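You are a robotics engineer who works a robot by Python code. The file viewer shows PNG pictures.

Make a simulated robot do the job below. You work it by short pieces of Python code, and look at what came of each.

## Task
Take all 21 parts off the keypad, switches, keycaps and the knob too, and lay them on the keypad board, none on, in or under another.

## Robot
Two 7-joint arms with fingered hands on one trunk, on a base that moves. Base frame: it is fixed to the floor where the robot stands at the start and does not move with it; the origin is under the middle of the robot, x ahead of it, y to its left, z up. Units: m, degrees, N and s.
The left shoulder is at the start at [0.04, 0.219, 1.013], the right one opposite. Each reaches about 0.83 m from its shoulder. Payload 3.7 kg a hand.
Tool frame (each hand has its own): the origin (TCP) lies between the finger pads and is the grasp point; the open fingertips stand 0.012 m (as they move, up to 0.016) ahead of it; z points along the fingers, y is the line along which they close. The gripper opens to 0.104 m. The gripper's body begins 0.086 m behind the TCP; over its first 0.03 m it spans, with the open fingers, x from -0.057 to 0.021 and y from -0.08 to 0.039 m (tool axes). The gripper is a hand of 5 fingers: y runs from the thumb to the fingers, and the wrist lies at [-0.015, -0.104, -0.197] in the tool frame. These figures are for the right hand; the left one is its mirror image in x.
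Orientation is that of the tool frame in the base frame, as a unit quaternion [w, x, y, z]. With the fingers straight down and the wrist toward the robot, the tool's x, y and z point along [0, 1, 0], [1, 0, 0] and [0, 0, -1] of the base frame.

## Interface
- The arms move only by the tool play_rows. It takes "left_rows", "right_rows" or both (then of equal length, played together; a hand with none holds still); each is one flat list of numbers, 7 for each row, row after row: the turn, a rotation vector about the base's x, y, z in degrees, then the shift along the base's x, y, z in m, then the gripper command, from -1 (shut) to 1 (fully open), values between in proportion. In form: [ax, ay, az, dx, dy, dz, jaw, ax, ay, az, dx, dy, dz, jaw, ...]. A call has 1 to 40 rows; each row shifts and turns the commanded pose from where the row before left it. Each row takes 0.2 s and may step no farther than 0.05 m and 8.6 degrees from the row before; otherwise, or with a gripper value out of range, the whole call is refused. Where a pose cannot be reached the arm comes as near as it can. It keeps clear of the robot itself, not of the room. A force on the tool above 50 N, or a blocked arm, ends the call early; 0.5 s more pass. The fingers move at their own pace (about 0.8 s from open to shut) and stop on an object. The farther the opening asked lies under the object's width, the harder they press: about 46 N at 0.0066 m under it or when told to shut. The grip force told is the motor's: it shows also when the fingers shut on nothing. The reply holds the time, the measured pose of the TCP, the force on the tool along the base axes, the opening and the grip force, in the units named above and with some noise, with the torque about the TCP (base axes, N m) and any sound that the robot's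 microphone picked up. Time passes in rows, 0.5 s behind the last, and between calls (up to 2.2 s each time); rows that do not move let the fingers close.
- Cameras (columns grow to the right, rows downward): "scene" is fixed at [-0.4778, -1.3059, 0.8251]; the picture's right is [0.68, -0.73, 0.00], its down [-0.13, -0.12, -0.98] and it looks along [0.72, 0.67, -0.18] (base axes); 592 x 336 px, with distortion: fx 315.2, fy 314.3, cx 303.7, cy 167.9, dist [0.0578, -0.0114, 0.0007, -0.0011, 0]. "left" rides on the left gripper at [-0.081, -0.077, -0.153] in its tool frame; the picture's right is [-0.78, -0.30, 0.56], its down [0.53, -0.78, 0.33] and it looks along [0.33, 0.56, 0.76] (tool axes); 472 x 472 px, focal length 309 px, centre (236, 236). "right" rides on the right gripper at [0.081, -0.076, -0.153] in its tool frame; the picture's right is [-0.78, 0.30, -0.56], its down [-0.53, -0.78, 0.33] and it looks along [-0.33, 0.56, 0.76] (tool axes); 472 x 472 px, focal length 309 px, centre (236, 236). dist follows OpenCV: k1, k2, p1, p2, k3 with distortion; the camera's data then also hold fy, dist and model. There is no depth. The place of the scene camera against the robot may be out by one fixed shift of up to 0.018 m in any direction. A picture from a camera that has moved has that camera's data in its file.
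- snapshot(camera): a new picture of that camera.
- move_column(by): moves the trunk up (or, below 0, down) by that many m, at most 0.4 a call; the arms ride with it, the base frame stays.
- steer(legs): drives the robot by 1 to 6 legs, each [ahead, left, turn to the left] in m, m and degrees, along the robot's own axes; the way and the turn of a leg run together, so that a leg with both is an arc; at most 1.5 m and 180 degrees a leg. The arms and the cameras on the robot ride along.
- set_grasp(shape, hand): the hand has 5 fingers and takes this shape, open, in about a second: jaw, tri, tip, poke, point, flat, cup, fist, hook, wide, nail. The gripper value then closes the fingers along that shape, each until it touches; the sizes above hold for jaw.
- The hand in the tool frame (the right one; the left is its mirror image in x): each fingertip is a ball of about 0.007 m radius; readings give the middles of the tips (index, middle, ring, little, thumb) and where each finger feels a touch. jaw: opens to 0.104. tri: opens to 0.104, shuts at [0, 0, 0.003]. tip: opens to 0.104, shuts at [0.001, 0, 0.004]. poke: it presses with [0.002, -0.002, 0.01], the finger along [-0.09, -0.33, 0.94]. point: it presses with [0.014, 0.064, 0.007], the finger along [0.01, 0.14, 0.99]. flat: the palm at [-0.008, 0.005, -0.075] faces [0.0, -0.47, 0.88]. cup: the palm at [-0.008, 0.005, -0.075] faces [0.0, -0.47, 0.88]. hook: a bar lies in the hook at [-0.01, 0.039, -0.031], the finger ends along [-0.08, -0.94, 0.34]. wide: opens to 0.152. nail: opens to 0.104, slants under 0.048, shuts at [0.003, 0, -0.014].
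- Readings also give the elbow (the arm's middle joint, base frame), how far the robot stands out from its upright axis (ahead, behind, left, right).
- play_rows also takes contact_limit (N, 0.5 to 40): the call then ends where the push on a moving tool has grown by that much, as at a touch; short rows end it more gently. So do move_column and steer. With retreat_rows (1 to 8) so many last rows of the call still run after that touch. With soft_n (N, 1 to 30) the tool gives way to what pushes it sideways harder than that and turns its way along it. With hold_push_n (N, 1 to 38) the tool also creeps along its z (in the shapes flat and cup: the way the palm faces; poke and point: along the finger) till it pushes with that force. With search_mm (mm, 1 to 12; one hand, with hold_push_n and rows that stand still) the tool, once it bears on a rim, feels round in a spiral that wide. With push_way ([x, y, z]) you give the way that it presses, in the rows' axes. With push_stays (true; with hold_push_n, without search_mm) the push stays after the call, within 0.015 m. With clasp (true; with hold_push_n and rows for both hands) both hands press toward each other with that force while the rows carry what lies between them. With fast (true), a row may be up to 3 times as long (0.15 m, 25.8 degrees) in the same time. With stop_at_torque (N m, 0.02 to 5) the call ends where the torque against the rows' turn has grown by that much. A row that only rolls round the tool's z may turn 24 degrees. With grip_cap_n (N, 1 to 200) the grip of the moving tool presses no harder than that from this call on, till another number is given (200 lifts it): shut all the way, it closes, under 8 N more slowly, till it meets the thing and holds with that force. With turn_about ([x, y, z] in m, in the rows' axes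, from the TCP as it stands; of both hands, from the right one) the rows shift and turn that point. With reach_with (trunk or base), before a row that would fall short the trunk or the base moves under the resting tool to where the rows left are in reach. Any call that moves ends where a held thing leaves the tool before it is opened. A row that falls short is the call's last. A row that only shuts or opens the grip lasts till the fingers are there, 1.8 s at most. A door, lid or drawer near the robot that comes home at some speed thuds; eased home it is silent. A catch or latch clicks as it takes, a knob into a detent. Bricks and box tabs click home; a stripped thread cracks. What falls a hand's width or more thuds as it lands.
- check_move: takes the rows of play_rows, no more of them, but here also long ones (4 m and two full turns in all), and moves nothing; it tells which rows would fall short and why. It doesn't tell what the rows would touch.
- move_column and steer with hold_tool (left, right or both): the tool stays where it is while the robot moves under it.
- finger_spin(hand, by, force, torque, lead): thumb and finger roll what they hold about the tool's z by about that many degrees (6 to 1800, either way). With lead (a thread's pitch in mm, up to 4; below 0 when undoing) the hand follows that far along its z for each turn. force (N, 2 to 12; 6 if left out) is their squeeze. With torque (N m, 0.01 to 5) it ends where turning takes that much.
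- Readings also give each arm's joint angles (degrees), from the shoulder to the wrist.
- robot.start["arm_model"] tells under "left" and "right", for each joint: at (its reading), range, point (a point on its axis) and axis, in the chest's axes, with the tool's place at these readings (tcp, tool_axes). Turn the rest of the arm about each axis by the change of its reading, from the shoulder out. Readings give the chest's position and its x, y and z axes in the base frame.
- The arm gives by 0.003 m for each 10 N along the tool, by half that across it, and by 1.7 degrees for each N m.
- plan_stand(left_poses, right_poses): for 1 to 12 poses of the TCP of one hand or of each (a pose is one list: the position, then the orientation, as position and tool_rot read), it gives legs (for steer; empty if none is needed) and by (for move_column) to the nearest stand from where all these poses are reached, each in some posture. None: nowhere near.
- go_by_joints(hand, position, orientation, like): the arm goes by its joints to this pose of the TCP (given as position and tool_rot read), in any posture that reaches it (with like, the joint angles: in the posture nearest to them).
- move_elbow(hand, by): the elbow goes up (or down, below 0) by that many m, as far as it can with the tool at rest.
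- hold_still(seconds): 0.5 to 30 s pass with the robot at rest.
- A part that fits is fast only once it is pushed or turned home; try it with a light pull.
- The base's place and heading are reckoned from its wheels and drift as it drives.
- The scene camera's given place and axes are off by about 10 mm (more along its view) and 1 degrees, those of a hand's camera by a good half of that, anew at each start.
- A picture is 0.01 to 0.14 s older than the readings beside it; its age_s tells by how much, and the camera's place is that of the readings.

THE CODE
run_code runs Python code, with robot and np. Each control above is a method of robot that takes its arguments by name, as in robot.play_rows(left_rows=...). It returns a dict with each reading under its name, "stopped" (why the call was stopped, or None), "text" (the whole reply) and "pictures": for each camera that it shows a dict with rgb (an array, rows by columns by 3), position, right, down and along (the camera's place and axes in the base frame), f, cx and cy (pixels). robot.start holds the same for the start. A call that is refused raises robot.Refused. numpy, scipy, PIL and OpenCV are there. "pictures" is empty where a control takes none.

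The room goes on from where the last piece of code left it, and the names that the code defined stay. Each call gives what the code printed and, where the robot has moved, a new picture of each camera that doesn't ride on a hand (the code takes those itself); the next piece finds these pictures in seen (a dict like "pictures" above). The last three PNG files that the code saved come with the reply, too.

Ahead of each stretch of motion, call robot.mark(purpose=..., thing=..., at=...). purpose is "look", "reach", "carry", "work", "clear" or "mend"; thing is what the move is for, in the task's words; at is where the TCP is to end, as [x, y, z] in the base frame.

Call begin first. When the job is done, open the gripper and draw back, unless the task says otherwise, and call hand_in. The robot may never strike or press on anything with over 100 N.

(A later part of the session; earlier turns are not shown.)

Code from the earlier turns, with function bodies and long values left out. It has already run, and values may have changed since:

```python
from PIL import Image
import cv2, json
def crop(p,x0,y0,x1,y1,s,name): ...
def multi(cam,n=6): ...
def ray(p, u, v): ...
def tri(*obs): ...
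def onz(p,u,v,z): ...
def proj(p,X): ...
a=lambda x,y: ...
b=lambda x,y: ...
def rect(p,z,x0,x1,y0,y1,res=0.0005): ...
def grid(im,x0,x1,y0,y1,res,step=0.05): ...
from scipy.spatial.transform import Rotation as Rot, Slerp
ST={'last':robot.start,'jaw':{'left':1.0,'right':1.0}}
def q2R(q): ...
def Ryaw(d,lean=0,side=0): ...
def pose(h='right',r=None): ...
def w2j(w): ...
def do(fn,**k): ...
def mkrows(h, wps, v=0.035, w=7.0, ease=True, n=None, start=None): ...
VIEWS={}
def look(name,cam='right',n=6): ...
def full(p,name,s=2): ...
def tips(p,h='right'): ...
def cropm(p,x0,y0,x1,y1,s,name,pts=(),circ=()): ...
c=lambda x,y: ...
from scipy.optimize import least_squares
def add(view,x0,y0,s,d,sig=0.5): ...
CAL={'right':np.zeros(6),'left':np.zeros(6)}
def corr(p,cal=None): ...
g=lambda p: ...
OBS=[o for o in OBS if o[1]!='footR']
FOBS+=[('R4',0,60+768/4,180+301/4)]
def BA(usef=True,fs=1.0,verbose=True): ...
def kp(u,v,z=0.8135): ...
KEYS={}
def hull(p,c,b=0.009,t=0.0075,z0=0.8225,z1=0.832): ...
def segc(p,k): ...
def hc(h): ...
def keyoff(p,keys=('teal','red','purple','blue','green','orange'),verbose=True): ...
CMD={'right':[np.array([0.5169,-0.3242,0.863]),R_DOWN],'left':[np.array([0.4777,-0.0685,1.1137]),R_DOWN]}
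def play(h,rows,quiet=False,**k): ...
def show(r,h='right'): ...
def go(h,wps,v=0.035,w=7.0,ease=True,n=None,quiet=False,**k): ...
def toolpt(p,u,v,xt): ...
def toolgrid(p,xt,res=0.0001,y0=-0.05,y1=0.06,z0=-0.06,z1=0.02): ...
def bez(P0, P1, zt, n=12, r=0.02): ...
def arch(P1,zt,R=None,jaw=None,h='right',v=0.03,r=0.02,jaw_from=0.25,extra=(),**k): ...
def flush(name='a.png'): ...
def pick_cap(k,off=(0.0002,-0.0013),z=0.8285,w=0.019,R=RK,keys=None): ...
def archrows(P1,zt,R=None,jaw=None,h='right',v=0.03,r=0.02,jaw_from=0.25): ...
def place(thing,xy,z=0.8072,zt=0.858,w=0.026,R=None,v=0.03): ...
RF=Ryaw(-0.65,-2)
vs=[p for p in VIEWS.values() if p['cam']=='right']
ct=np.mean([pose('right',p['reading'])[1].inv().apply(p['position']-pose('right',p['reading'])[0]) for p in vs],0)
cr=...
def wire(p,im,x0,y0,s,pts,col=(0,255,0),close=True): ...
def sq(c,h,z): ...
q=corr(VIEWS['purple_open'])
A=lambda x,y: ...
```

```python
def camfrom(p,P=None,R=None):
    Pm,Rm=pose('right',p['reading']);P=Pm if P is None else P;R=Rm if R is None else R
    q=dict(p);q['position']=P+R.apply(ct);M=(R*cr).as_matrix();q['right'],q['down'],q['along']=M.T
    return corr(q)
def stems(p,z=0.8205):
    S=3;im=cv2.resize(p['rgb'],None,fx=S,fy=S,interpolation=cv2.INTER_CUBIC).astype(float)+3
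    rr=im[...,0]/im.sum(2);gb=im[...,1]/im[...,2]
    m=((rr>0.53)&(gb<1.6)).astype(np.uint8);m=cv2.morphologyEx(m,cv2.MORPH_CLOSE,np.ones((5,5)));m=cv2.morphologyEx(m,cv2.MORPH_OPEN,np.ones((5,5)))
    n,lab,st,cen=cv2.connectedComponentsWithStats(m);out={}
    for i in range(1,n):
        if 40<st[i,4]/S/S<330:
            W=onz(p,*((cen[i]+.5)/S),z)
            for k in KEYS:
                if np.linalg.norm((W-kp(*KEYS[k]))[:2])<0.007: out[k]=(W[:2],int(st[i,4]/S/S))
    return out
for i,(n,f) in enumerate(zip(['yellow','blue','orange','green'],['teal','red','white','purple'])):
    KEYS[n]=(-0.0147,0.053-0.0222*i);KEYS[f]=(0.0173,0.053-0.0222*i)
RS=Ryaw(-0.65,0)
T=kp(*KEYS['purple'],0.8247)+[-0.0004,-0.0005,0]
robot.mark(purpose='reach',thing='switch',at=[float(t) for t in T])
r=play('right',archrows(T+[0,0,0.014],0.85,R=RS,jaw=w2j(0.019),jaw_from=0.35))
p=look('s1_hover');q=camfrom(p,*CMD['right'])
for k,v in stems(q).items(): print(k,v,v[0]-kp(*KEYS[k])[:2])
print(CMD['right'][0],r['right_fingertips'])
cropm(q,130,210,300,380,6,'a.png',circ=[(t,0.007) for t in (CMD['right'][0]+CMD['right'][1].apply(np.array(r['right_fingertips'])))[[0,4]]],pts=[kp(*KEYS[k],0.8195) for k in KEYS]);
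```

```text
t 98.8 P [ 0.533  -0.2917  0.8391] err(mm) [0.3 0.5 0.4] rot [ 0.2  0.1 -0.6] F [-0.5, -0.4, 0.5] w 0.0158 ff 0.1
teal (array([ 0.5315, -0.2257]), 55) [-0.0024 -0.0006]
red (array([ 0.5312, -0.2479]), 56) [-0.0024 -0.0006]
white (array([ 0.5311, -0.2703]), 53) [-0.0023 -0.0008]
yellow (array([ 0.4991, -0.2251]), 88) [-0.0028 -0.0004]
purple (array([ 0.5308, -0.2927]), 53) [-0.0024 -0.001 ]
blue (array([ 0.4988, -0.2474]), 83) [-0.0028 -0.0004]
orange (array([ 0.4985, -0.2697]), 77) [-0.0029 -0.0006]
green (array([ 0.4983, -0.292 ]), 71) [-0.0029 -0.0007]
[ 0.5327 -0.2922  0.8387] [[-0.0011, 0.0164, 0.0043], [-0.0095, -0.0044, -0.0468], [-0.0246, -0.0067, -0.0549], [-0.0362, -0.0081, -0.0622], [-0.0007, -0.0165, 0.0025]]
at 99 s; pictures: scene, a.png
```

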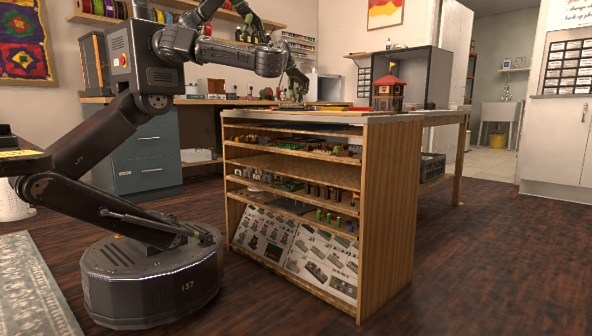

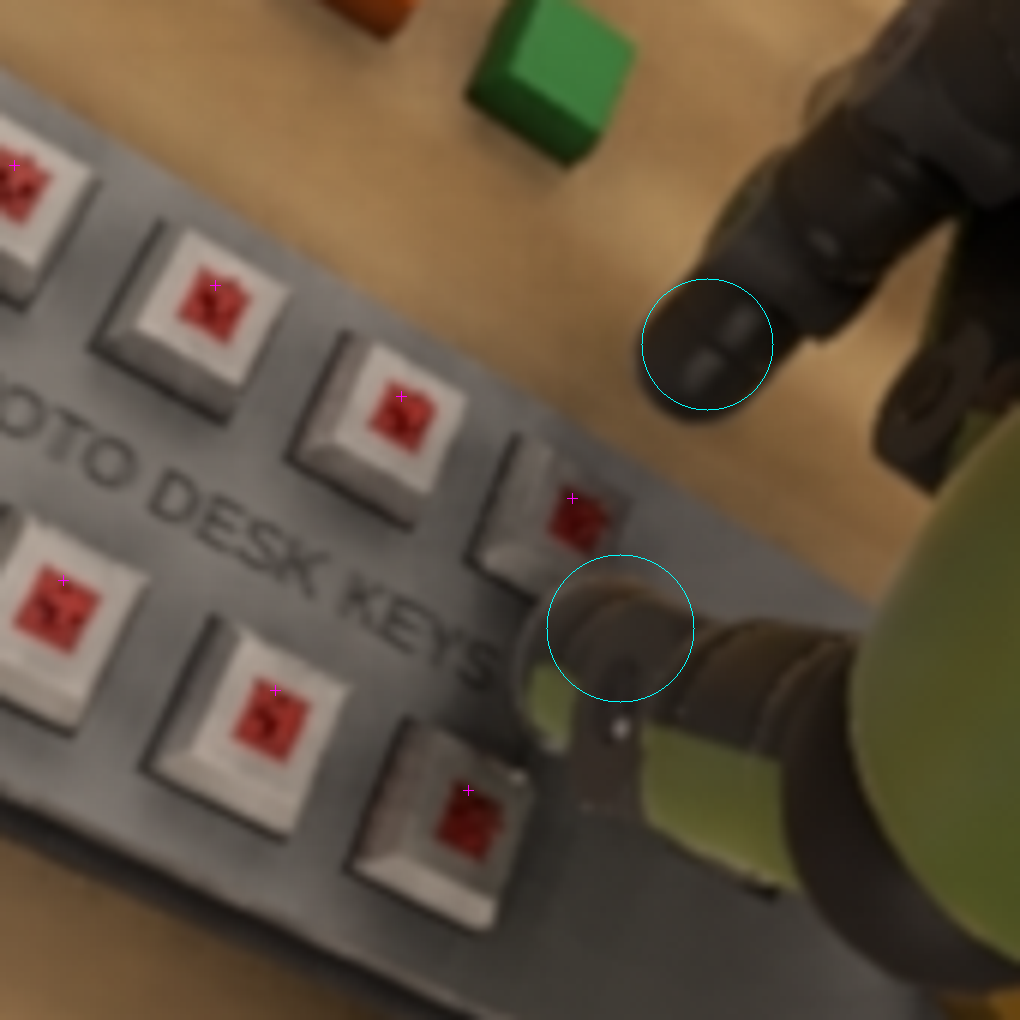

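```python
r=go('right',[([0.5325,-0.292,0.820],None,None)],v=0.003,ease=False,contact_limit=3)
p1=look('s1_open')
r=play('right',[0,0,0,0,0,0,-1]*2,grip_cap_n=20,hold_push_n=3);print(r['right_fingertips'])
p2=look('s1_shut')
Image.fromarray(np.hstack([cropm(corr(p),160,210,320,370,4,None) for p in (p1,p2)])).save('a.png')
```

```text
t 100.5 P [ 0.5341 -0.2921  0.8247] err(mm) [ 1.6 -0.1  4.7] rot [ 0.5  0.  -0.6] F [-1.6, 0.6, 10.6] w 0.0167 ff 0.0
t 102.9 P [ 0.5343 -0.2932  0.8247] err(mm) [ 1.8 -1.2  0. ] rot [ 0.3  0.2 -0.7] F [0.2, -1.1, 3.2] w 0.0034 ff 4.7 | right_mean force: [0.1, -0.53, 4.94] | right_touch: [[0.0013, 0.0077, 0.0081], None, None, None, [-0.0005, -0.0046, 0.0059]]
[[0.0011, 0.0077, 0.003], [-0.0078, -0.004, -0.0476], [-0.0247, -0.0063, -0.0562], [-0.0369, -0.0077, -0.0622], [0.0, -0.0046, 0.0025]]
at 103 s; pictures: scene, a.png
```

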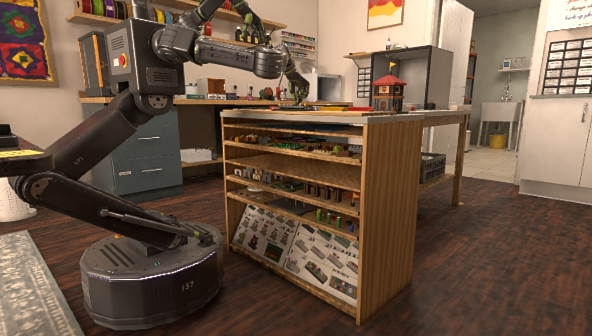

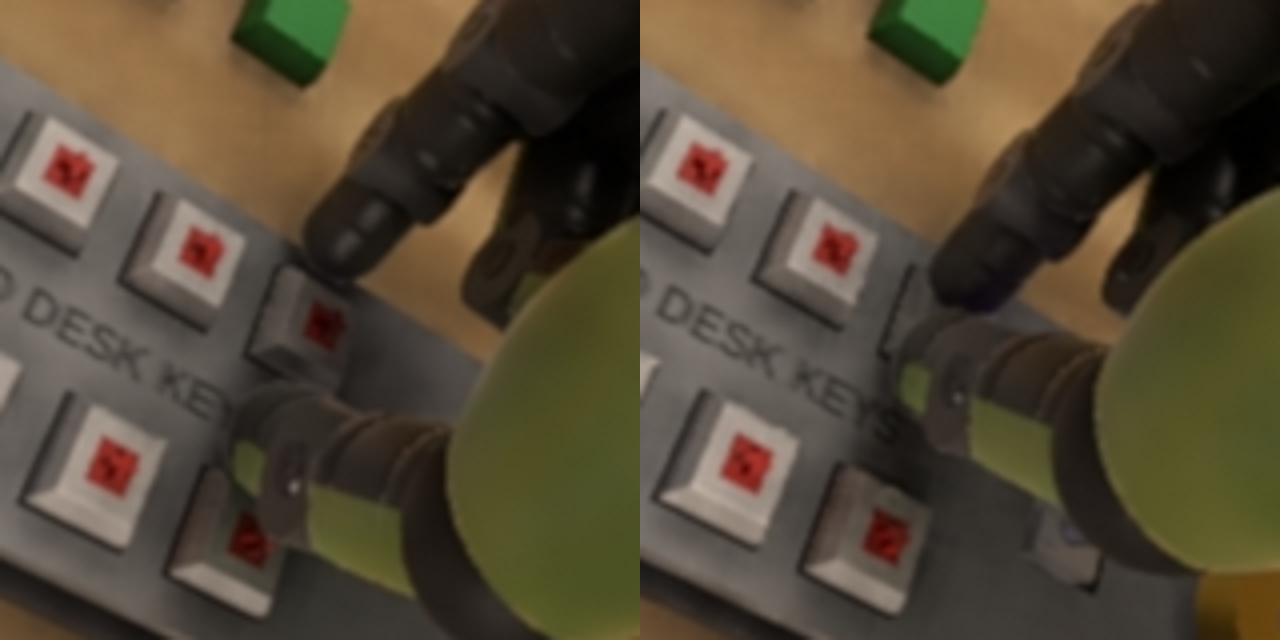

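```python
from scipy.ndimage import map_coordinates, gaussian_filter1d
def edge_x(p,z,ys,x0,x1):
    q=corr(p);xs=np.arange(x0,x1,0.0001);out=[]
    f=p['rgb'].astype(float);ch=(f[...,0]-f[...,2])/(f.sum(2)+10)
    for y in ys:
        uv=proj(q,np.stack([xs,np.full_like(xs,y),np.full_like(xs,z)],1))-.5
        if uv.min()<2 or uv.max()>469: continue
        v=gaussian_filter1d(map_coordinates(ch,[uv[:,1],uv[:,0]],order=1),5,order=1)
        out.append(xs[np.argmax(np.abs(v[15:-15]))+15]-(y+0.25)*0.0113)
    return np.median(out) if out else np.nan
for z in (0.785,0.7915,0.798):
    print('board far',z,np.array([edge_x(VIEWS[k],z,np.arange(-0.25,-0.2,0.005),0.655,0.685) for k in ['R0','R1','R2','R4','R10','purple_hover','s1_hover','R8','R9','g1','orange keycap_down']]))
print()
# plate: stems seen in several views
for z in (0.812,0.816,0.820,0.824):
    d={}
    for k in ['blue_up','yellow_open','teal_open','teal_up','red_open','red_up','white_open','white_up','purple_hover','purple_open','s1_hover','s1_open','s1_shut']:
        for n,v in stems(corr(VIEWS[k]),z).items(): d.setdefault(n,[]).append(v[0])
    e=np.concatenate([np.array(v)-np.mean(v,0) for v in d.values()])
    print(z,e.std(0)*1000,{n:np.mean(v,0).round(4).tolist() for n,v in d.items() if n in('yellow','green','teal','orange')})
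```

```text
board far 0.785 [0.6749 0.676  0.6753 0.6799 0.6778 0.6732 0.6744 0.6721 0.6743 0.6751
 0.6765]
board far 0.7915 [0.6686 0.67   0.6689 0.6715 0.6699 0.6661 0.6672 0.6674 0.6692 0.6683
 0.6696]
board far 0.798 [0.6627 0.664  0.6625 0.663  0.662  0.6626 0.6637 0.6628 0.6641 0.6613
 0.6628]

0.812 [0.722  1.1536] {'yellow': [0.5024, -0.2273], 'teal': [0.5369, -0.2276], 'orange': [0.5018, -0.274], 'green': [0.5014, -0.2974]}
0.816 [0.7205 0.9534] {'orange': [0.5004, -0.273], 'yellow': [0.5012, -0.2265], 'green': [0.4999, -0.2959], 'teal': [0.5349, -0.2269]}
0.82 [0.9118 0.6183] {'orange': [0.4992, -0.2709], 'green': [0.4987, -0.2935], 'yellow': [0.5, -0.2256], 'teal': [0.5329, -0.2261]}
0.824 [0.9198 0.4244] {'orange': [0.4981, -0.2688], 'green': [0.4976, -0.2908], 'yellow': [0.4988, -0.2248], 'teal': [0.5309, -0.2254]}
at 103 s; pictures: none, as the robot has not moved
```

```python
robot.mark(purpose='work',thing='switch',at=[0.533,-0.292,0.845])
r=play('right',[0,0,0,0,0,0.002,-1]*2+[0,0,0,0,0,0.005,-1]*3);print(r['right_fingertips'])
p3=look('s1_up')
gam=lambda im:(255*(im/255.)**0.6).astype(np.uint8)
Image.fromarray(gam(np.hstack([cropm(corr(p),195,245,285,345,6,None) for p in (p1,p2,p3)]))).save('a.png')
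```

```text
t 104.5 P [ 0.5344 -0.2909  0.8372] err(mm) [1.9 1.1 0. ] rot [ 0.2  0.2 -0.7] F [0.1, 1.2, -0.2] w 0.0002 ff 15.4 STOP: stopped in row 5 (right hand): the held thing left the tool; the commanded pose is now the measured one
[[0.0025, 0.0043, 0.003], [-0.0076, -0.0032, -0.0553], [-0.0247, -0.005, -0.062], [-0.036, -0.0069, -0.0684], [-0.0005, -0.001, 0.0011]]
at 104 s; pictures: scene, a.png
```

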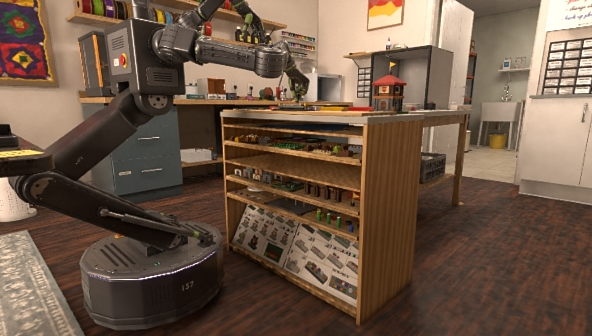

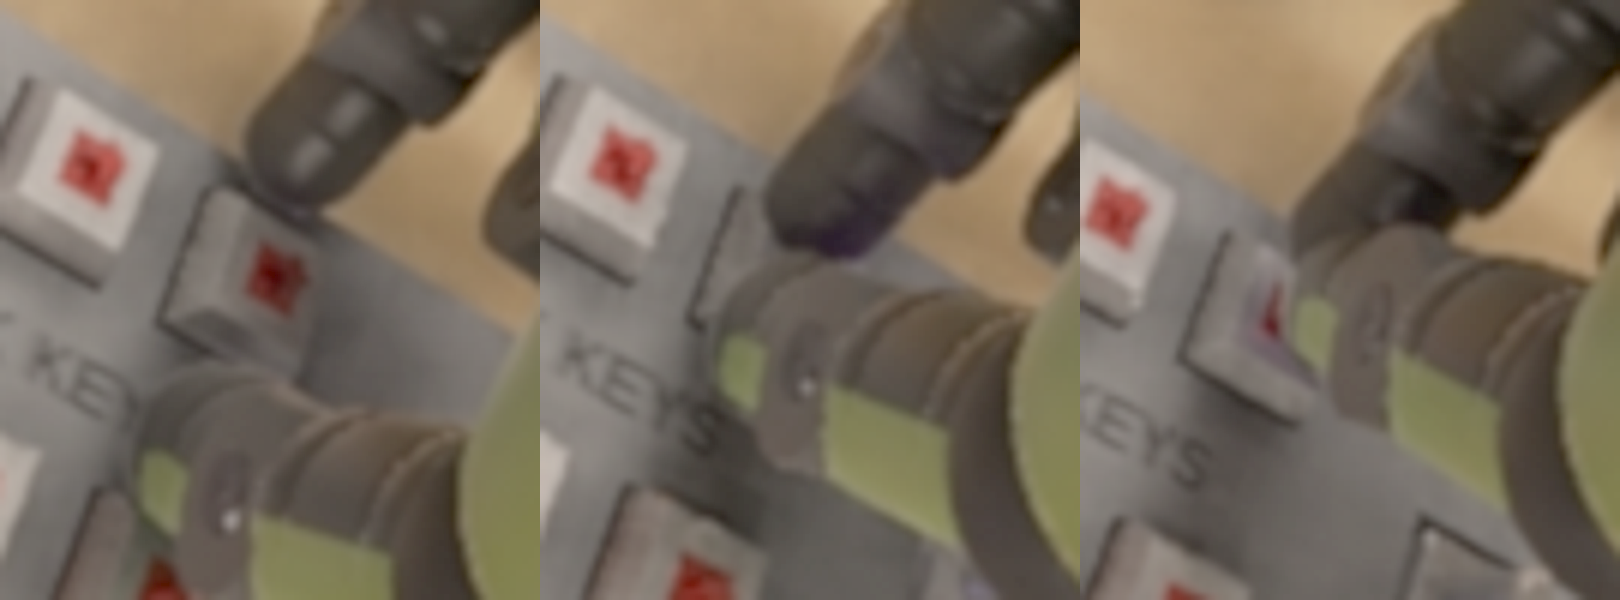

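```python
CMD['right'][0]=pose()[0].copy()
robot.mark(purpose='mend',thing='switch',at=[0.533,-0.292,0.82])
r=go('right',[([0.533,-0.292,0.845],RS,w2j(0.02))],n=1,ease=False)
r=do('set_grasp',shape='nail',hand='right');ST['jaw']['right']=1.0;show(r);print(r['right_fingertips'])
r=go('right',[([0.533,-0.292,0.842],RS,w2j(0.025))],n=1,ease=False)
print(r['right_fingertips'],r['text'][-300:])
p=look('n1');q=camfrom(p)
im=cropm(q,170,210,330,380,6,None,circ=[(t,0.007) for t in tips(p)[[0,4]]],pts=[kp(*KEYS[k],0.8195) for k in KEYS]);Image.fromarray(gam(im)).save('a.png')
```

```text
t 105.2 P [ 0.533  -0.291   0.8459] err(mm) [0.  1.  0.9] rot [ 0.5  0.2 -0.7] F [-0.3, 0.0, -0.5] w 0.0146 ff 0.0
t 106.1 P [ 0.5331 -0.2912  0.8458] err(mm) [0.1 0.8 0.8] rot [ 0.2  0.2 -0.6] F [-0.9, 0.7, -0.4] w 0.0959 ff 0.1
[[0.0001, 0.0552, 0.0033], [-0.0076, -0.004, -0.0469], [-0.0248, -0.0068, -0.0549], [-0.0371, -0.0093, -0.0625], [-0.0005, -0.0578, 0.002]]
t 106.9 P [ 0.5325 -0.2913  0.8421] err(mm) [-0.5  0.7  0.1] rot [ 0.2  0.2 -0.6] F [-0.4, 0.2, 0.6] w 0.0583 ff 0.0
[[0.0014, 0.0344, -0.0061], [-0.0086, -0.0047, -0.0478], [-0.0248, -0.0068, -0.0549], [-0.0371, -0.0093, -0.0625], [0.0001, -0.0372, -0.0042]] allow a turn about the tool's z of: [170.0, -20.0]
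trunk travel left (down, up): [-0.251, 0.22]
robot x, y, heading: [-0.0017, 0.0004, -0.1]
stands out: [0.599, 0.418, 0.277, 0.56]
chest position: [0.0017, -0.0022, 1.0139]
chest axes: [[1.0, 0.0, -0.0017], [0.0, 1.0, 0.0018], [0.0017, -0.0018, 1.0]]
at 108 s; pictures: scene, a.png
```

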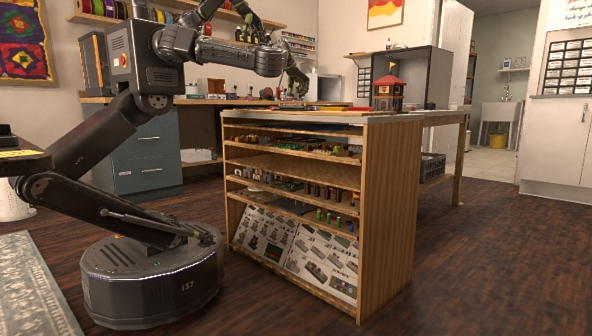

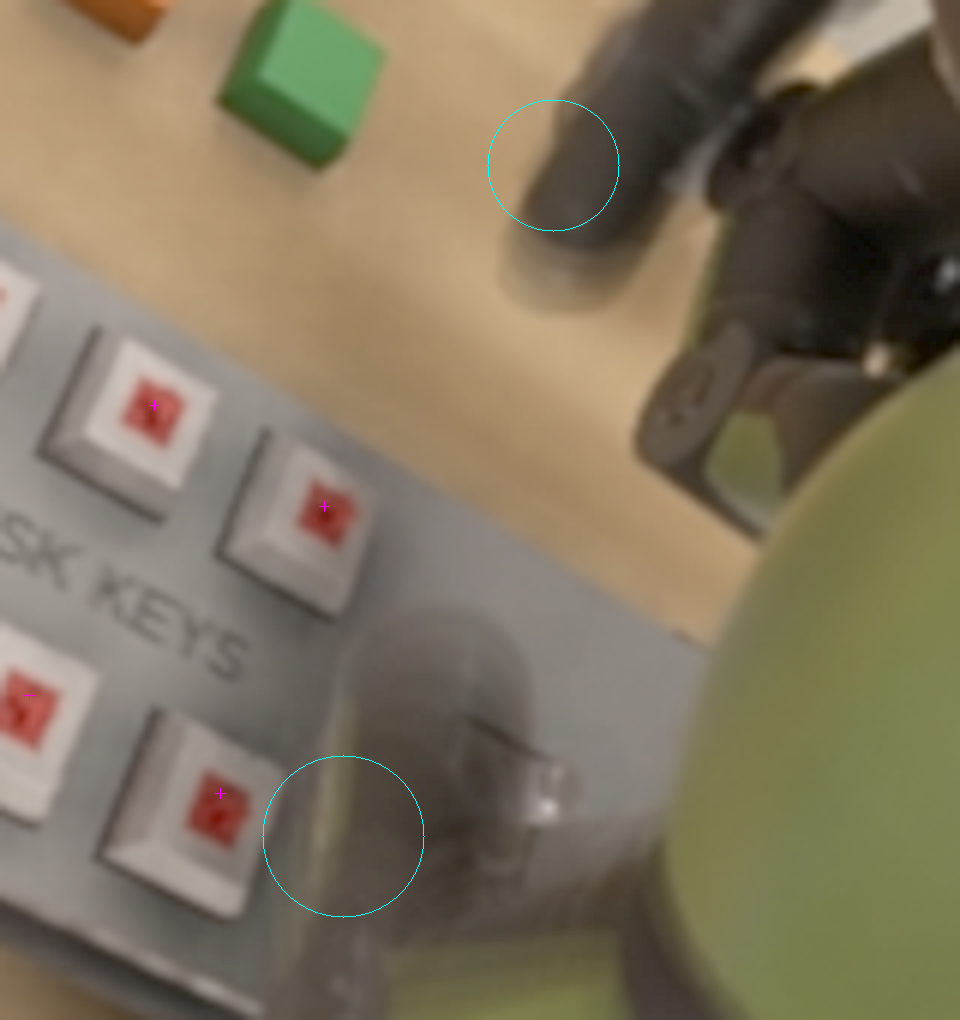

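```python
r=go('right',[([0.533,-0.292,0.826],RS,None)],v=0.01,ease=False,contact_limit=3)
print(r['right_fingertips'])
p=look('n2');q=camfrom(p)
im=cropm(q,170,210,330,380,6,None,circ=[(t,0.007) for t in tips(p)[[0,4]]],pts=[kp(*KEYS[k],0.8195) for k in KEYS]);Image.fromarray(gam(im)).save('a.png')
Image.fromarray(toolgrid(p,0.0)).save('b.png')
```

```text
t 108.5 P [ 0.533  -0.2922  0.8273] err(mm) [ 0.  -0.2  1.3] rot [ 0.2  0.2 -0.6] F [-0.1, 0.0, -0.3] w 0.0244 ff 0.0
[[0.0019, 0.0182, -0.014], [-0.0075, -0.0045, -0.0474], [-0.0248, -0.0068, -0.0549], [-0.0359, -0.0075, -0.0624], [0.0025, -0.0196, -0.0146]]
at 108 s; pictures: scene, a.png, b.png
```

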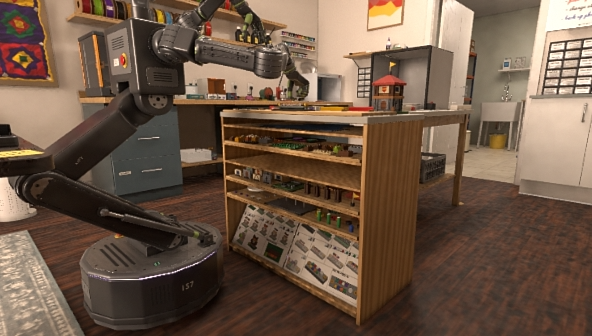

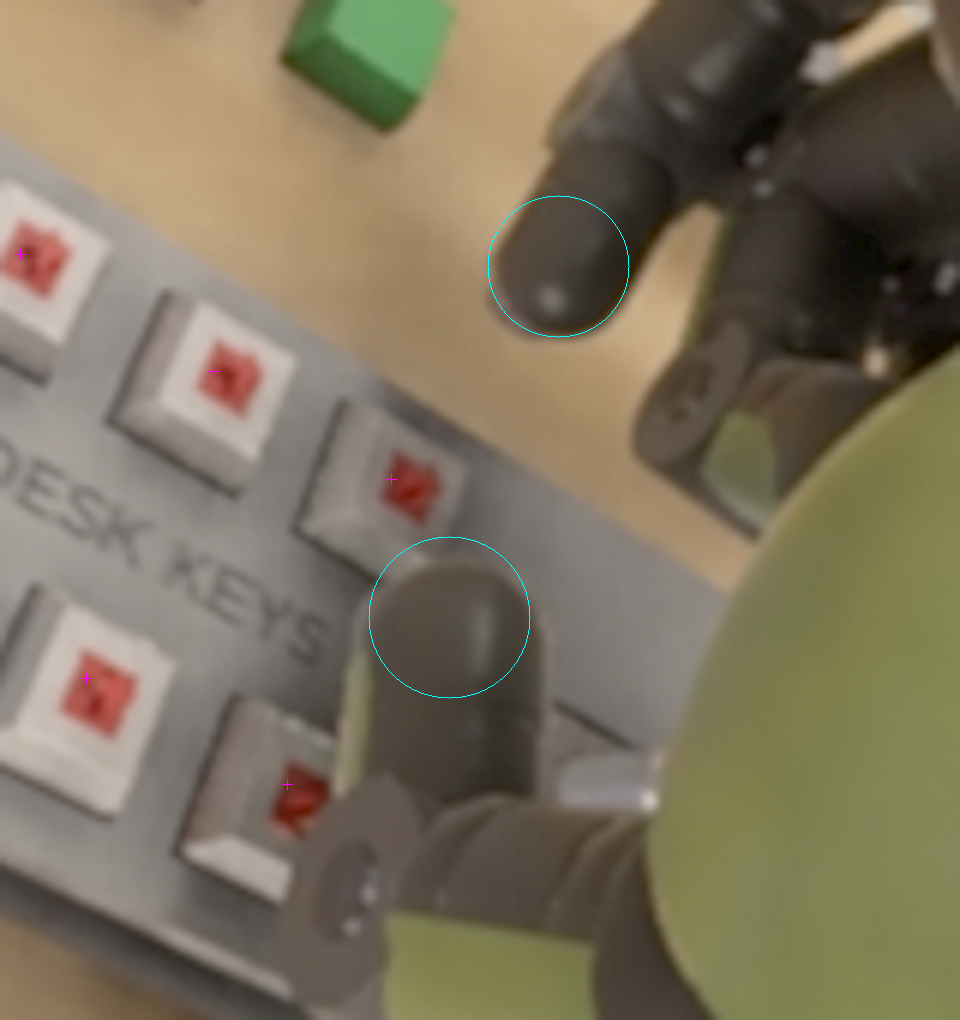

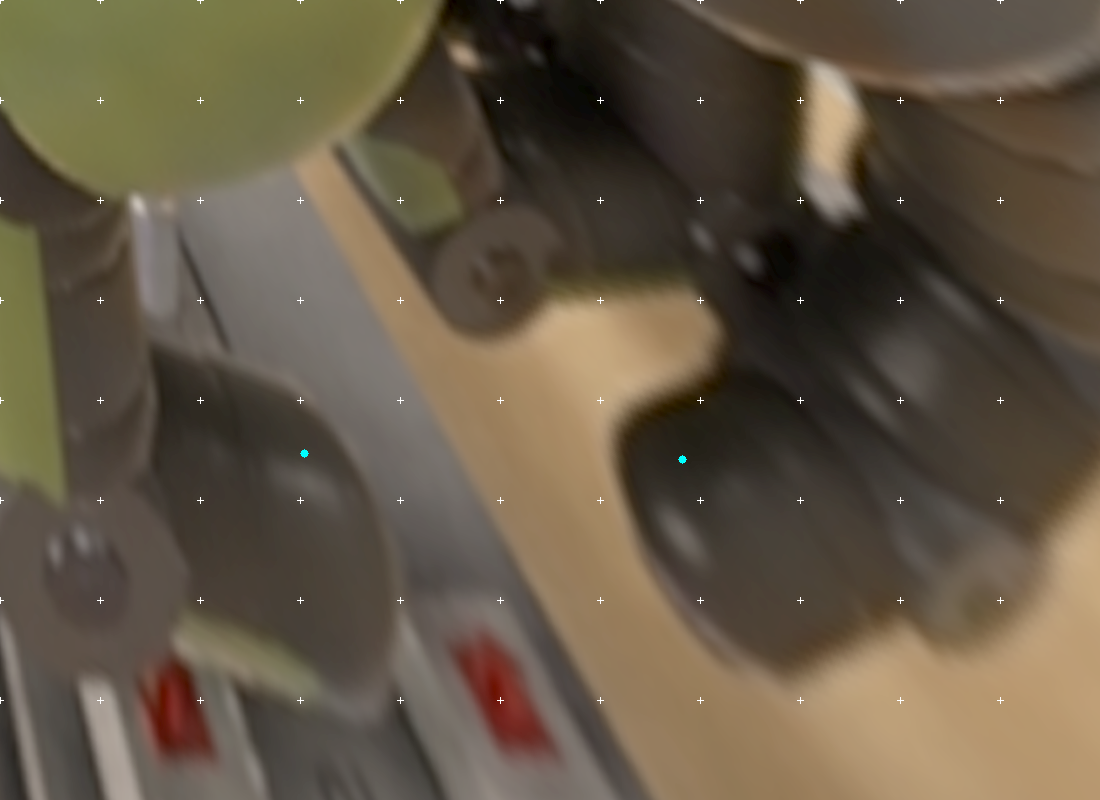

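```python
def stempx(p):
    q=corr(p);return {k:proj(q,np.r_[v[0],0.822]) for k,v in stems(q,0.822).items() if v[1]>42}
OBS=[o for o in OBS if not o[1].startswith('s_')]
for k in ['blue_up','yellow_open','teal_up','red_open','red_up','white_open','white_up','purple_hover','purple_open','s1_hover','s1_open','n2']:
    for n,uv in stempx(VIEWS[k]).items(): OBS.append((k,'s_'+n,uv[0],uv[1],0.6))
add('purple_open',60,200,6,dict(nutL=(30,122)))
add('purple_hover',60,200,6,dict(nutL=(5,207)))
add('teal_up',150,250,6,dict(nutL=(144,279),pFL=(108,12)))
FOBS+=[('n2',0,170+559/6,210+272/6),('s1_hover',0,130+701/6,210+357/6)]
KNOWN=[(n,2,0.8127,0.001) for n in ['pFL','pFR','pNL','pNR']]+[('s_green',0,0.5012,0.001),('s_yellow',0,0.502,0.001),('s_teal',0,0.534,0.001),('s_white',0,0.5333,0.001),('green',0,0.5012,0.001),('teal',0,0.534,0.001),('knob',0,0.517,0.001)]+[('s_'+n,2,0.8195,0.0015) for n in ('green','teal','yellow','white')]
x,X=BA(True,fs=1.5)
```

```text
rms 0.566176429615393 R [-0.0028  0.0035  0.0069  0.0004 -0.0013 -0.    ] [0.0007 0.0007 0.0011 0.0031 0.0028 0.0038] L [ 0.0003  0.0026 -0.0008 -0.0046  0.0076  0.0038]
L0 [ 0.0001  0.      0.     -0.0001  0.0002  0.0001]
R0 [ 0.0002 -0.0002  0.0002  0.0002  0.0004  0.0002]
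R1 [-0.0003  0.0008 -0.0003 -0.0002 -0.0002  0.    ]
R2 [-0.0001 -0.0005 -0.0002  0.0001 -0.0001 -0.0002]
R4 [ 0.0003  0.0002  0.     -0.0001  0.0002 -0.    ]
n2 [ 0.0018  0.0009 -0.0002 -0.0003  0.0003 -0.0001]
purple_hover [ 0.0002 -0.0003  0.0002  0.0001  0.0002  0.0002]
purple_open [-0.0004 -0.0006  0.0007  0.0004 -0.0002  0.0001]
red_open [-0.0003 -0.0004  0.0002  0.0003 -0.0002  0.    ]
red_up [ 0.0001 -0.0004  0.      0.0002  0.0001  0.0001]
s1_hover [-0.0001  0.0009 -0.0005 -0.0004 -0.0001 -0.    ]
s1_open [-0.0004  0.0006 -0.0002 -0.0002 -0.0003 -0.0002]
teal_up [-0.0001 -0.0003 -0.      0.0003 -0.0001 -0.    ]
white_open [ 0.0007  0.0001  0.0003  0.      0.0003 -0.0001]
white_up [ 0.0001 -0.0006 -0.      0.0002  0.0001  0.0001]
yellow_open [-0.0002  0.0002 -0.     -0.0002 -0.0001  0.    ]
blue [ 0.5017 -0.2482  0.8307] [0.0011 0.0007 0.0025]
foot [ 0.4813 -0.176   0.7968] [0.0011 0.0009 0.0026]
green [ 0.5018 -0.2919  0.8297] [0.0007 0.0008 0.0018]
knob [ 0.5164 -0.3256  0.8358] [0.0008 0.0009 0.0016]
nutL [ 0.5183 -0.1958  0.8253] [0.0006 0.0007 0.001 ]
nutR [ 0.515  -0.3609  0.8284] [0.0019 0.0016 0.0036]
orange [ 0.5018 -0.27    0.8297] [0.001  0.0007 0.0024]
pFL [ 0.5475 -0.184   0.813 ] [0.0007 0.0007 0.0008]
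pFR [ 0.5464 -0.3754  0.8124] [0.001 0.001 0.001]
pNL [ 0.4894 -0.1838  0.8127] [0.0007 0.0008 0.0009]
pNR [ 0.4876 -0.3745  0.8119] [0.0008 0.0011 0.0012]
purple [ 0.5322 -0.2922  0.8314] [0.0013 0.0009 0.0023]
red [ 0.5332 -0.2486  0.8303] [0.0012 0.0007 0.0023]
s_blue [ 0.5014 -0.2492  0.8196] [0.0005 0.0007 0.0011]
s_green [ 0.5007 -0.2939  0.8195] [0.0005 0.0009 0.0011]
s_orange [ 0.5012 -0.2714  0.8196] [0.0006 0.0008 0.0012]
s_purple [ 0.5333 -0.294   0.8198] [0.0045 0.0048 0.0091]
s_red [ 0.5329 -0.2491  0.8216] [0.0009 0.0007 0.0016]
s_teal [ 0.5341 -0.2274  0.8196] [0.0006 0.0006 0.0009]
s_white [ 0.5335 -0.2718  0.8198] [0.0007 0.0007 0.0013]
s_yellow [ 0.5017 -0.2269  0.8195] [0.0005 0.0007 0.0009]
teal [ 0.5333 -0.2269  0.8296] [0.0009 0.0007 0.0018]
white [ 0.5325 -0.2707  0.8314] [0.0013 0.0007 0.0023]
yellow [ 0.5022 -0.2267  0.8295] [0.0008 0.0007 0.0019]
at 108 s; pictures: none, as the robot has not moved
```

```python
CAL['right']=x[:6];CAL['left']=x[6:12]
KC=np.array([0.5172,-0.2796]);KY=np.radians(-0.55)
for i,(n,f) in enumerate(zip(['yellow','blue','orange','green'],['teal','red','white','purple'])):
    KEYS[n]=(-0.016,0.0528-0.022*i);KEYS[f]=(0.016,0.0528-0.022*i)
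q=camfrom(VIEWS['n2'])
for z in (0.826,0.83,0.834): print('shaft',onz(q,170+655/6,210+785/6,z))
def nail_target(k,yaw,s=0.0,z=0.805):
    R=Ryaw(yaw-0.55,0);return kp(*KEYS[k],z)-R.apply([0.0023+s,-0.0005,0]),R
T,R=nail_target('green',-25,0.0008);print(T)
robot.mark(purpose='reach',thing='switch',at=[float(t) for t in T])
r=go('right',[(np.r_[T[:2],0.826],R,w2j(0.028)),(np.r_[T[:2],0.818],R,w2j(0.028))],v=0.02)
print(r['right_fingertips'])
p=look('n3');q=camfrom(p)
im1=cropm(q,190,210,330,380,5,None,circ=[(t,0.007) for t in tips(p)[[0,4]]],pts=[kp(*KEYS[k],0.8185) for k in KEYS])
r=go('right',[(np.r_[T[:2],0.802],None,None)],v=0.002,ease=False,contact_limit=2.5)
print(r['right_fingertips'])
p=look('n4');q=camfrom(p)
im2=cropm(q,190,210,330,380,5,None,circ=[(t,0.007) for t in tips(p)[[0,4]]],pts=[kp(*KEYS[k],0.8185) for k in KEYS])
Image.fromarray(gam(np.hstack([im1,im2]))).save('a.png')
```

```text
shaft [ 0.5171 -0.327   0.826 ]
shaft [ 0.5154 -0.3239  0.83  ]
shaft [ 0.5138 -0.3208  0.834 ]
[ 0.5002 -0.2957  0.805 ]
t 110.1 P [ 0.4999 -0.2967  0.8189] err(mm) [-0.3 -1.   0.9] rot [  0.6   0.2 -25.3] F [-0.4, -0.1, 0.4] w 0.0279 ff 0.2
[[0.0025, 0.0211, -0.0132], [-0.0075, -0.0045, -0.0474], [-0.0248, -0.0068, -0.0549], [-0.0359, -0.0075, -0.0624], [0.0015, -0.0212, -0.0148]]
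t 112.5 P [ 0.499  -0.2962  0.8043] err(mm) [-1.2 -0.5  0. ] rot [  0.4   0.1 -25.2] F [0.6, -0.3, 4.0] w 0.028 ff 0.2 STOP: stopped in row 8 (right hand): the force on the tool changed by as much as was asked; the commanded pose now l | right_touch: [[0.0056, 0.0175, -0.0069], None, None, None, None]
[[0.0025, 0.0211, -0.0132], [-0.0075, -0.0045, -0.0474], [-0.0248, -0.0068, -0.0549], [-0.0359, -0.0075, -0.0624], [0.0015, -0.0212, -0.0148]]
at 112 s; pictures: scene, a.png
```

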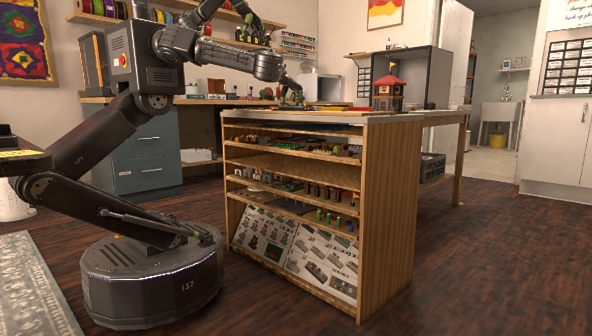

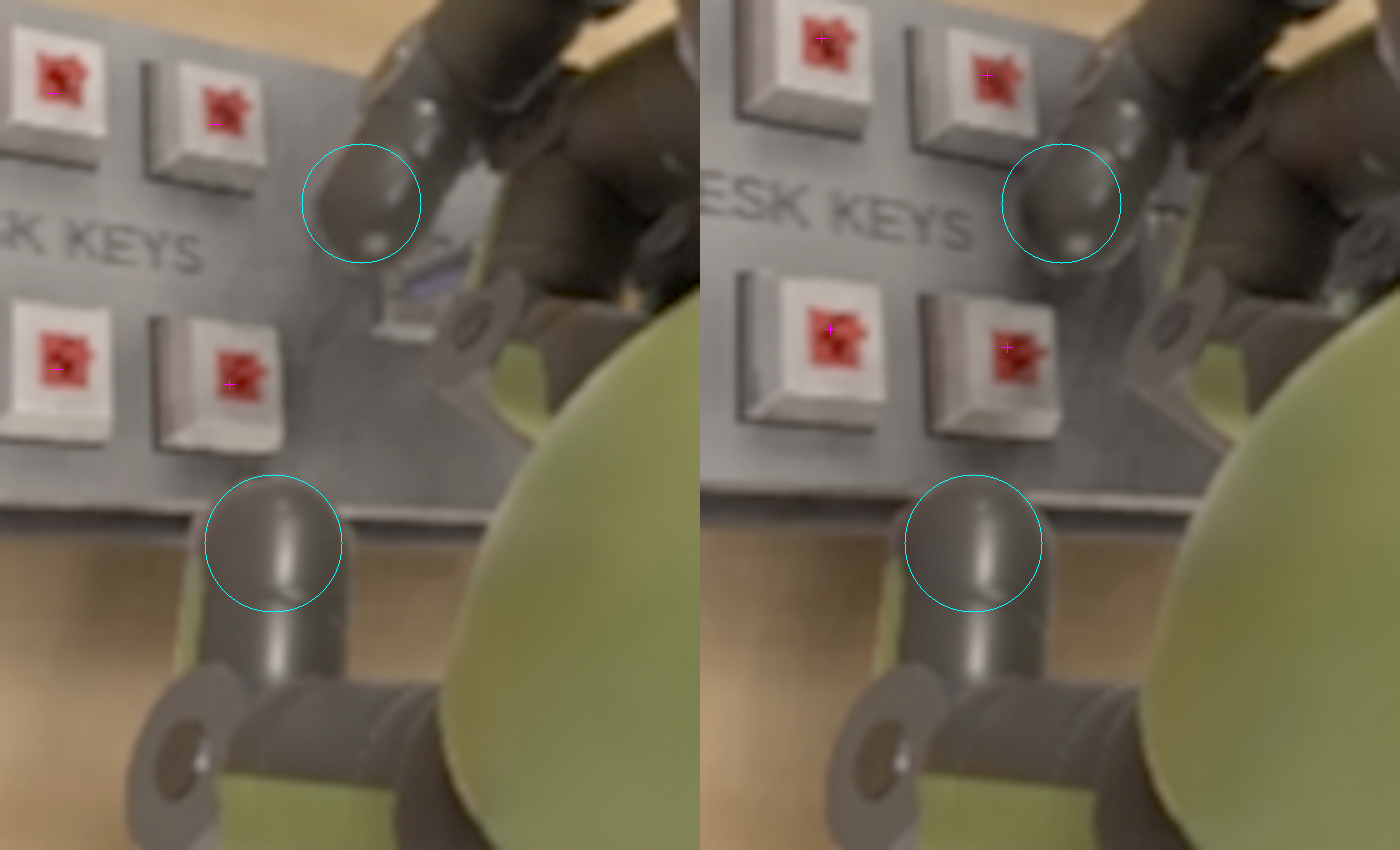

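```python
r=play('right',[0,0,0,0.0005,0,0.0012,w2j(0.021), 0,0,0,0,0,0,-1],grip_cap_n=18);print(r['right_fingertips'])
p=look('n5');q=camfrom(p)
im1=cropm(q,190,210,330,380,5,None,circ=[(t,0.007) for t in tips(p)[[0,4]]])
Image.fromarray(gam(im1)).save('a.png')
```

```text
t 113.8 P [ 0.5013 -0.2937  0.8073] err(mm) [0.6 2.  1.8] rot [  0.5   0.  -25.2] F [1.2, 0.3, 4.2] w 0.0143 ff 17.8 | right_touch: [[-0.0012, 0.0099, -0.0071], None, None, None, [0.0065, -0.0084, -0.0091]] | heard: pop
[[0.0029, 0.0147, -0.0139], [-0.0084, -0.0041, -0.0555], [-0.0262, -0.0063, -0.062], [-0.0358, -0.0064, -0.0681], [0.0026, -0.013, -0.0163]]
at 114 s; pictures: scene, a.png
```

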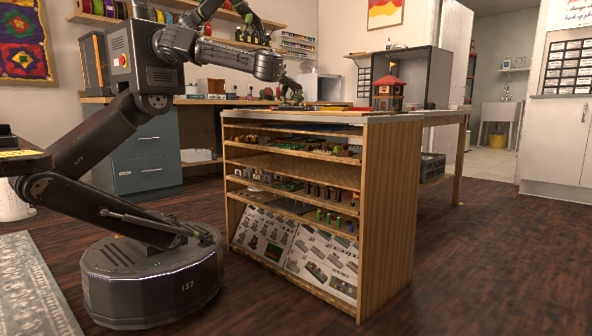

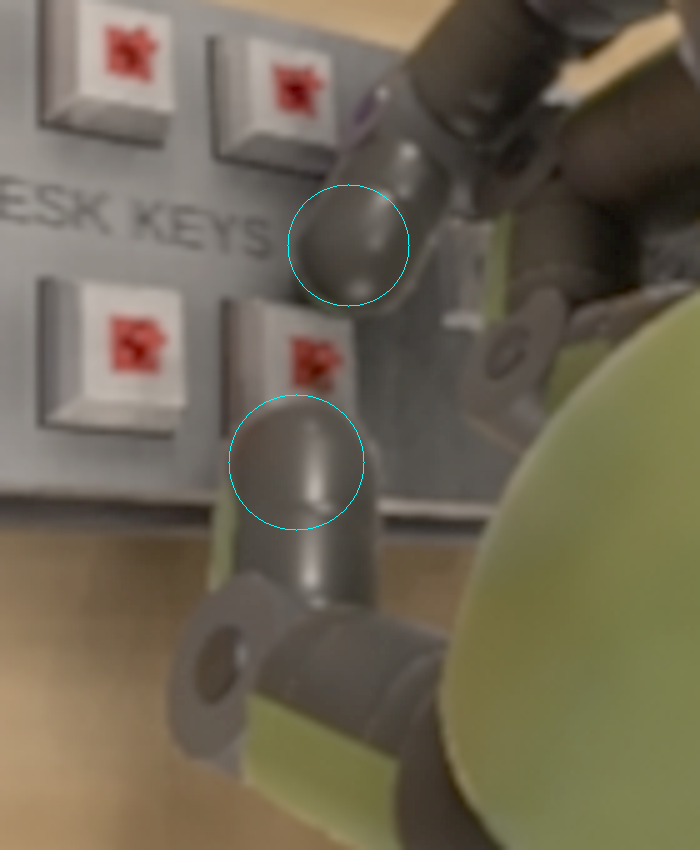

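```python
robot.mark(purpose='work',thing='switch',at=[0.5005,-0.2955,0.828])
r=play('right',[0,0,0,0,0,0.003,-1]*2+[0,0,0,0,0,0.005,-1]*3);print(r['right_fingertips'])
p=look('n6');q=camfrom(p)
im1=cropm(q,190,210,330,380,5,None,circ=[(t,0.007) for t in tips(p)[[0,4]]])
Image.fromarray(gam(im1)).save('a.png')
```

```text
t 115.3 P [ 0.5002 -0.2938  0.8271] err(mm) [-0.5  1.9  0.6] rot [  0.5   0.  -25.5] F [0.7, -0.1, 0.1] w 0.0094 ff 7.8 | right_touch: [[-0.0008, 0.0074, -0.0081], None, None, None, [-0.0007, -0.0073, -0.0079]]
[[0.0034, 0.0121, -0.0137], [-0.0089, -0.0016, -0.0595], [-0.0255, -0.0039, -0.0656], [-0.0366, -0.0062, -0.0709], [0.0028, -0.0117, -0.0159]]
at 115 s; pictures: scene, a.png
```

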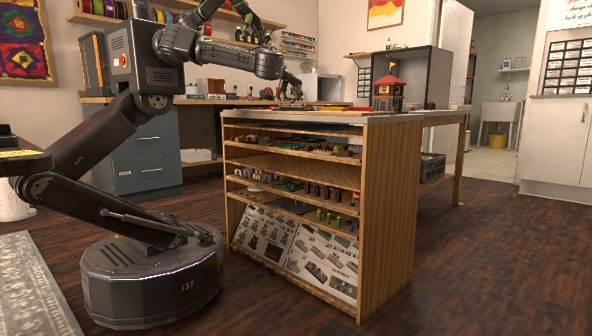

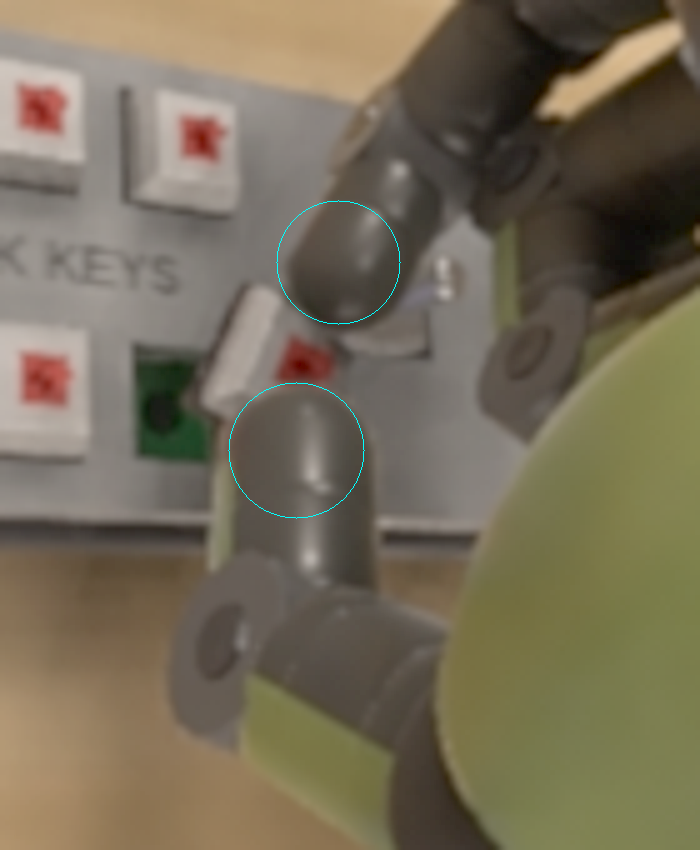

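```python
robot.mark(purpose='carry',thing='switch',at=[0.462,-0.512,0.796])
r=play('right',archrows([0.462,-0.512,0.803],0.84,R=RS,v=0.028))
p1=look('sw1_a')
if not r['stopped']:
    r=go('right',[([0.462,-0.512,0.79],None,None)],v=0.002,ease=False,contact_limit=1.8)
p2=look('sw1_b')
Image.fromarray(gam(np.hstack([cropm(p,190,210,330,380,4,None) for p in (p1,p2)]))).save('a.png')
```

```text
t 118.3 P [ 0.4627 -0.5125  0.8031] err(mm) [ 0.7 -0.5  0.1] rot [ 0.6  0.  -0.8] F [-0.5, -0.8, 0.1] w 0.0091 ff 7.8 | right_touch: [[-0.001, 0.0072, -0.0076], None, None, None, [-0.0014, -0.0064, -0.0077]]
t 120.0 P [ 0.463  -0.5121  0.7968] err(mm) [ 1.  -0.1  0. ] rot [ 0.6  0.  -0.8] F [0.3, -0.1, 3.0] w 0.0093 ff 9.7 STOP: stopped in row 6 (right hand): the force on the tool changed by as much as was asked; the commanded pose now l | right_touch: [[0.001, 0.006, -0.0095], None, None, None, [0.0011, -0.0061, -0.0079]]
at 120 s; pictures: scene, a.png
```

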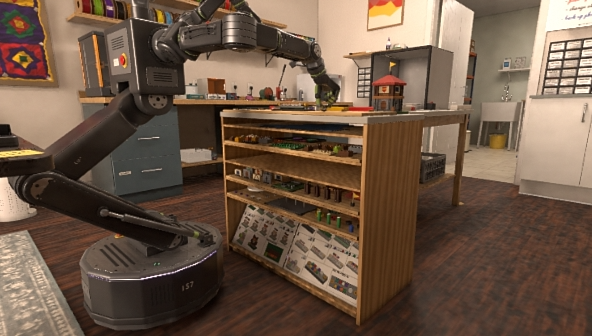

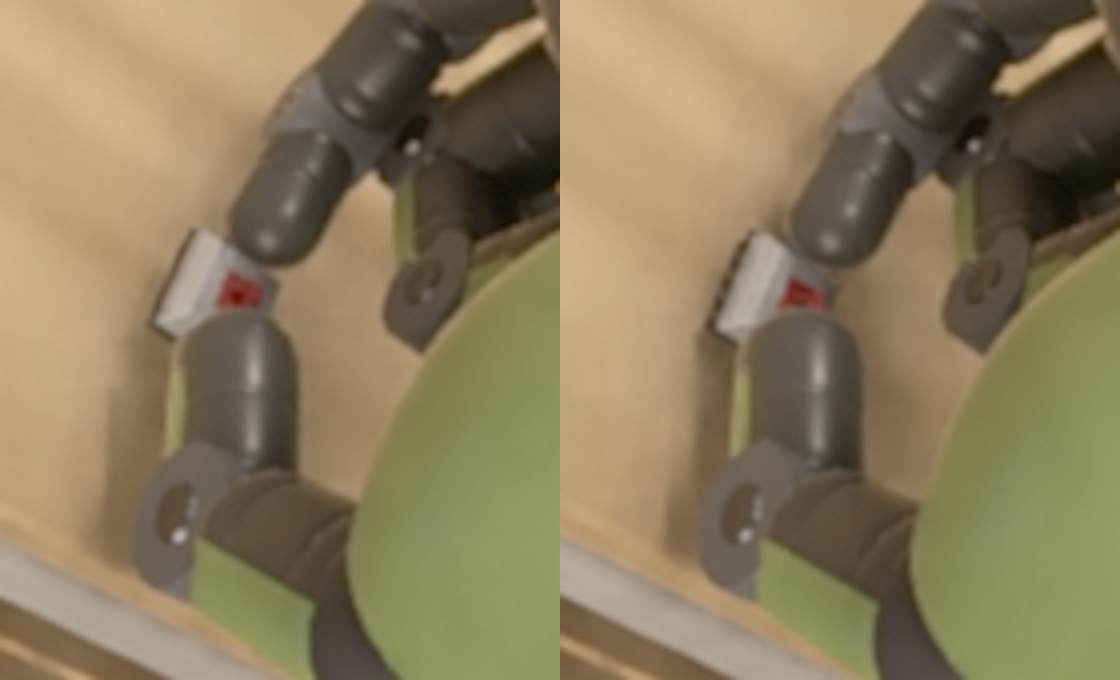

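```python
robot.mark(purpose='clear',thing='switch',at=[0.462,-0.512,0.83])
r=play('right',[0,0,0,0,0,0.0005,w2j(0.024)])
p1=look('sw1_c')
T,R=nail_target('purple',0,0.0)
robot.mark(purpose='reach',thing='switch',at=[float(t) for t in T])
r=play('right',archrows(np.r_[T[:2],0.818],0.842,R=R,v=0.035))
p2=look('sw2_a');q=camfrom(p2,*CMD['right'])
for k,v in stems(q,0.8195).items(): print(k,v[1],v[0]-kp(*KEYS[k])[:2])
r=go('right',[(np.r_[T[:2],0.802],None,None)],v=0.003,ease=False,contact_limit=2.5)
print(r['right_fingertips'])
p3=look('sw2_b')
Image.fromarray(gam(np.hstack([cropm(p,190,210,330,380,3.5,None) for p in (p1,p2,p3)]))).save('a.png')
```

```text
t 121.3 P [ 0.4625 -0.5113  0.7952] err(mm) [ 0.5  0.7 -2.1] rot [ 0.6  0.2 -0.8] F [1.0, -0.7, 0.1] w 0.0243 ff 0.1
t 124.2 P [ 0.5322 -0.2953  0.8178] err(mm) [-1.4 -0.  -0.2] rot [ 0.6  0.1 -0.8] F [-0.3, -1.5, 0.0] w 0.0243 ff 0.0
teal 71 [ 0.0024 -0.001 ]
red 71 [ 0.0027 -0.0013]
white 64 [ 0.0028 -0.0017]
yellow 117 [ 0.0021 -0.0009]
purple 66 [ 0.0031 -0.0025]
blue 109 [ 0.0021 -0.0012]
orange 98 [ 0.0022 -0.0016]
t 126.2 P [ 0.5338 -0.2952  0.8049] err(mm) [0.2 0.1 0. ] rot [ 0.6  0.2 -0.8] F [-0.2, -0.2, 0.9] w 0.0247 ff 0.2 STOP: stopped in row 6 (right hand): the force on the tool changed by as much as was asked; the commanded pose now l | right_touch: [[-0.0008, 0.0135, -0.0073], None, None, None, [-0.0014, -0.0179, -0.0085]]
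[[0.0025, 0.0193, -0.0138], [-0.0082, -0.0033, -0.0476], [-0.0239, -0.0074, -0.0561], [-0.0356, -0.0081, -0.0619], [0.0028, -0.0199, -0.0155]]
at 126 s; pictures: scene, a.png
```

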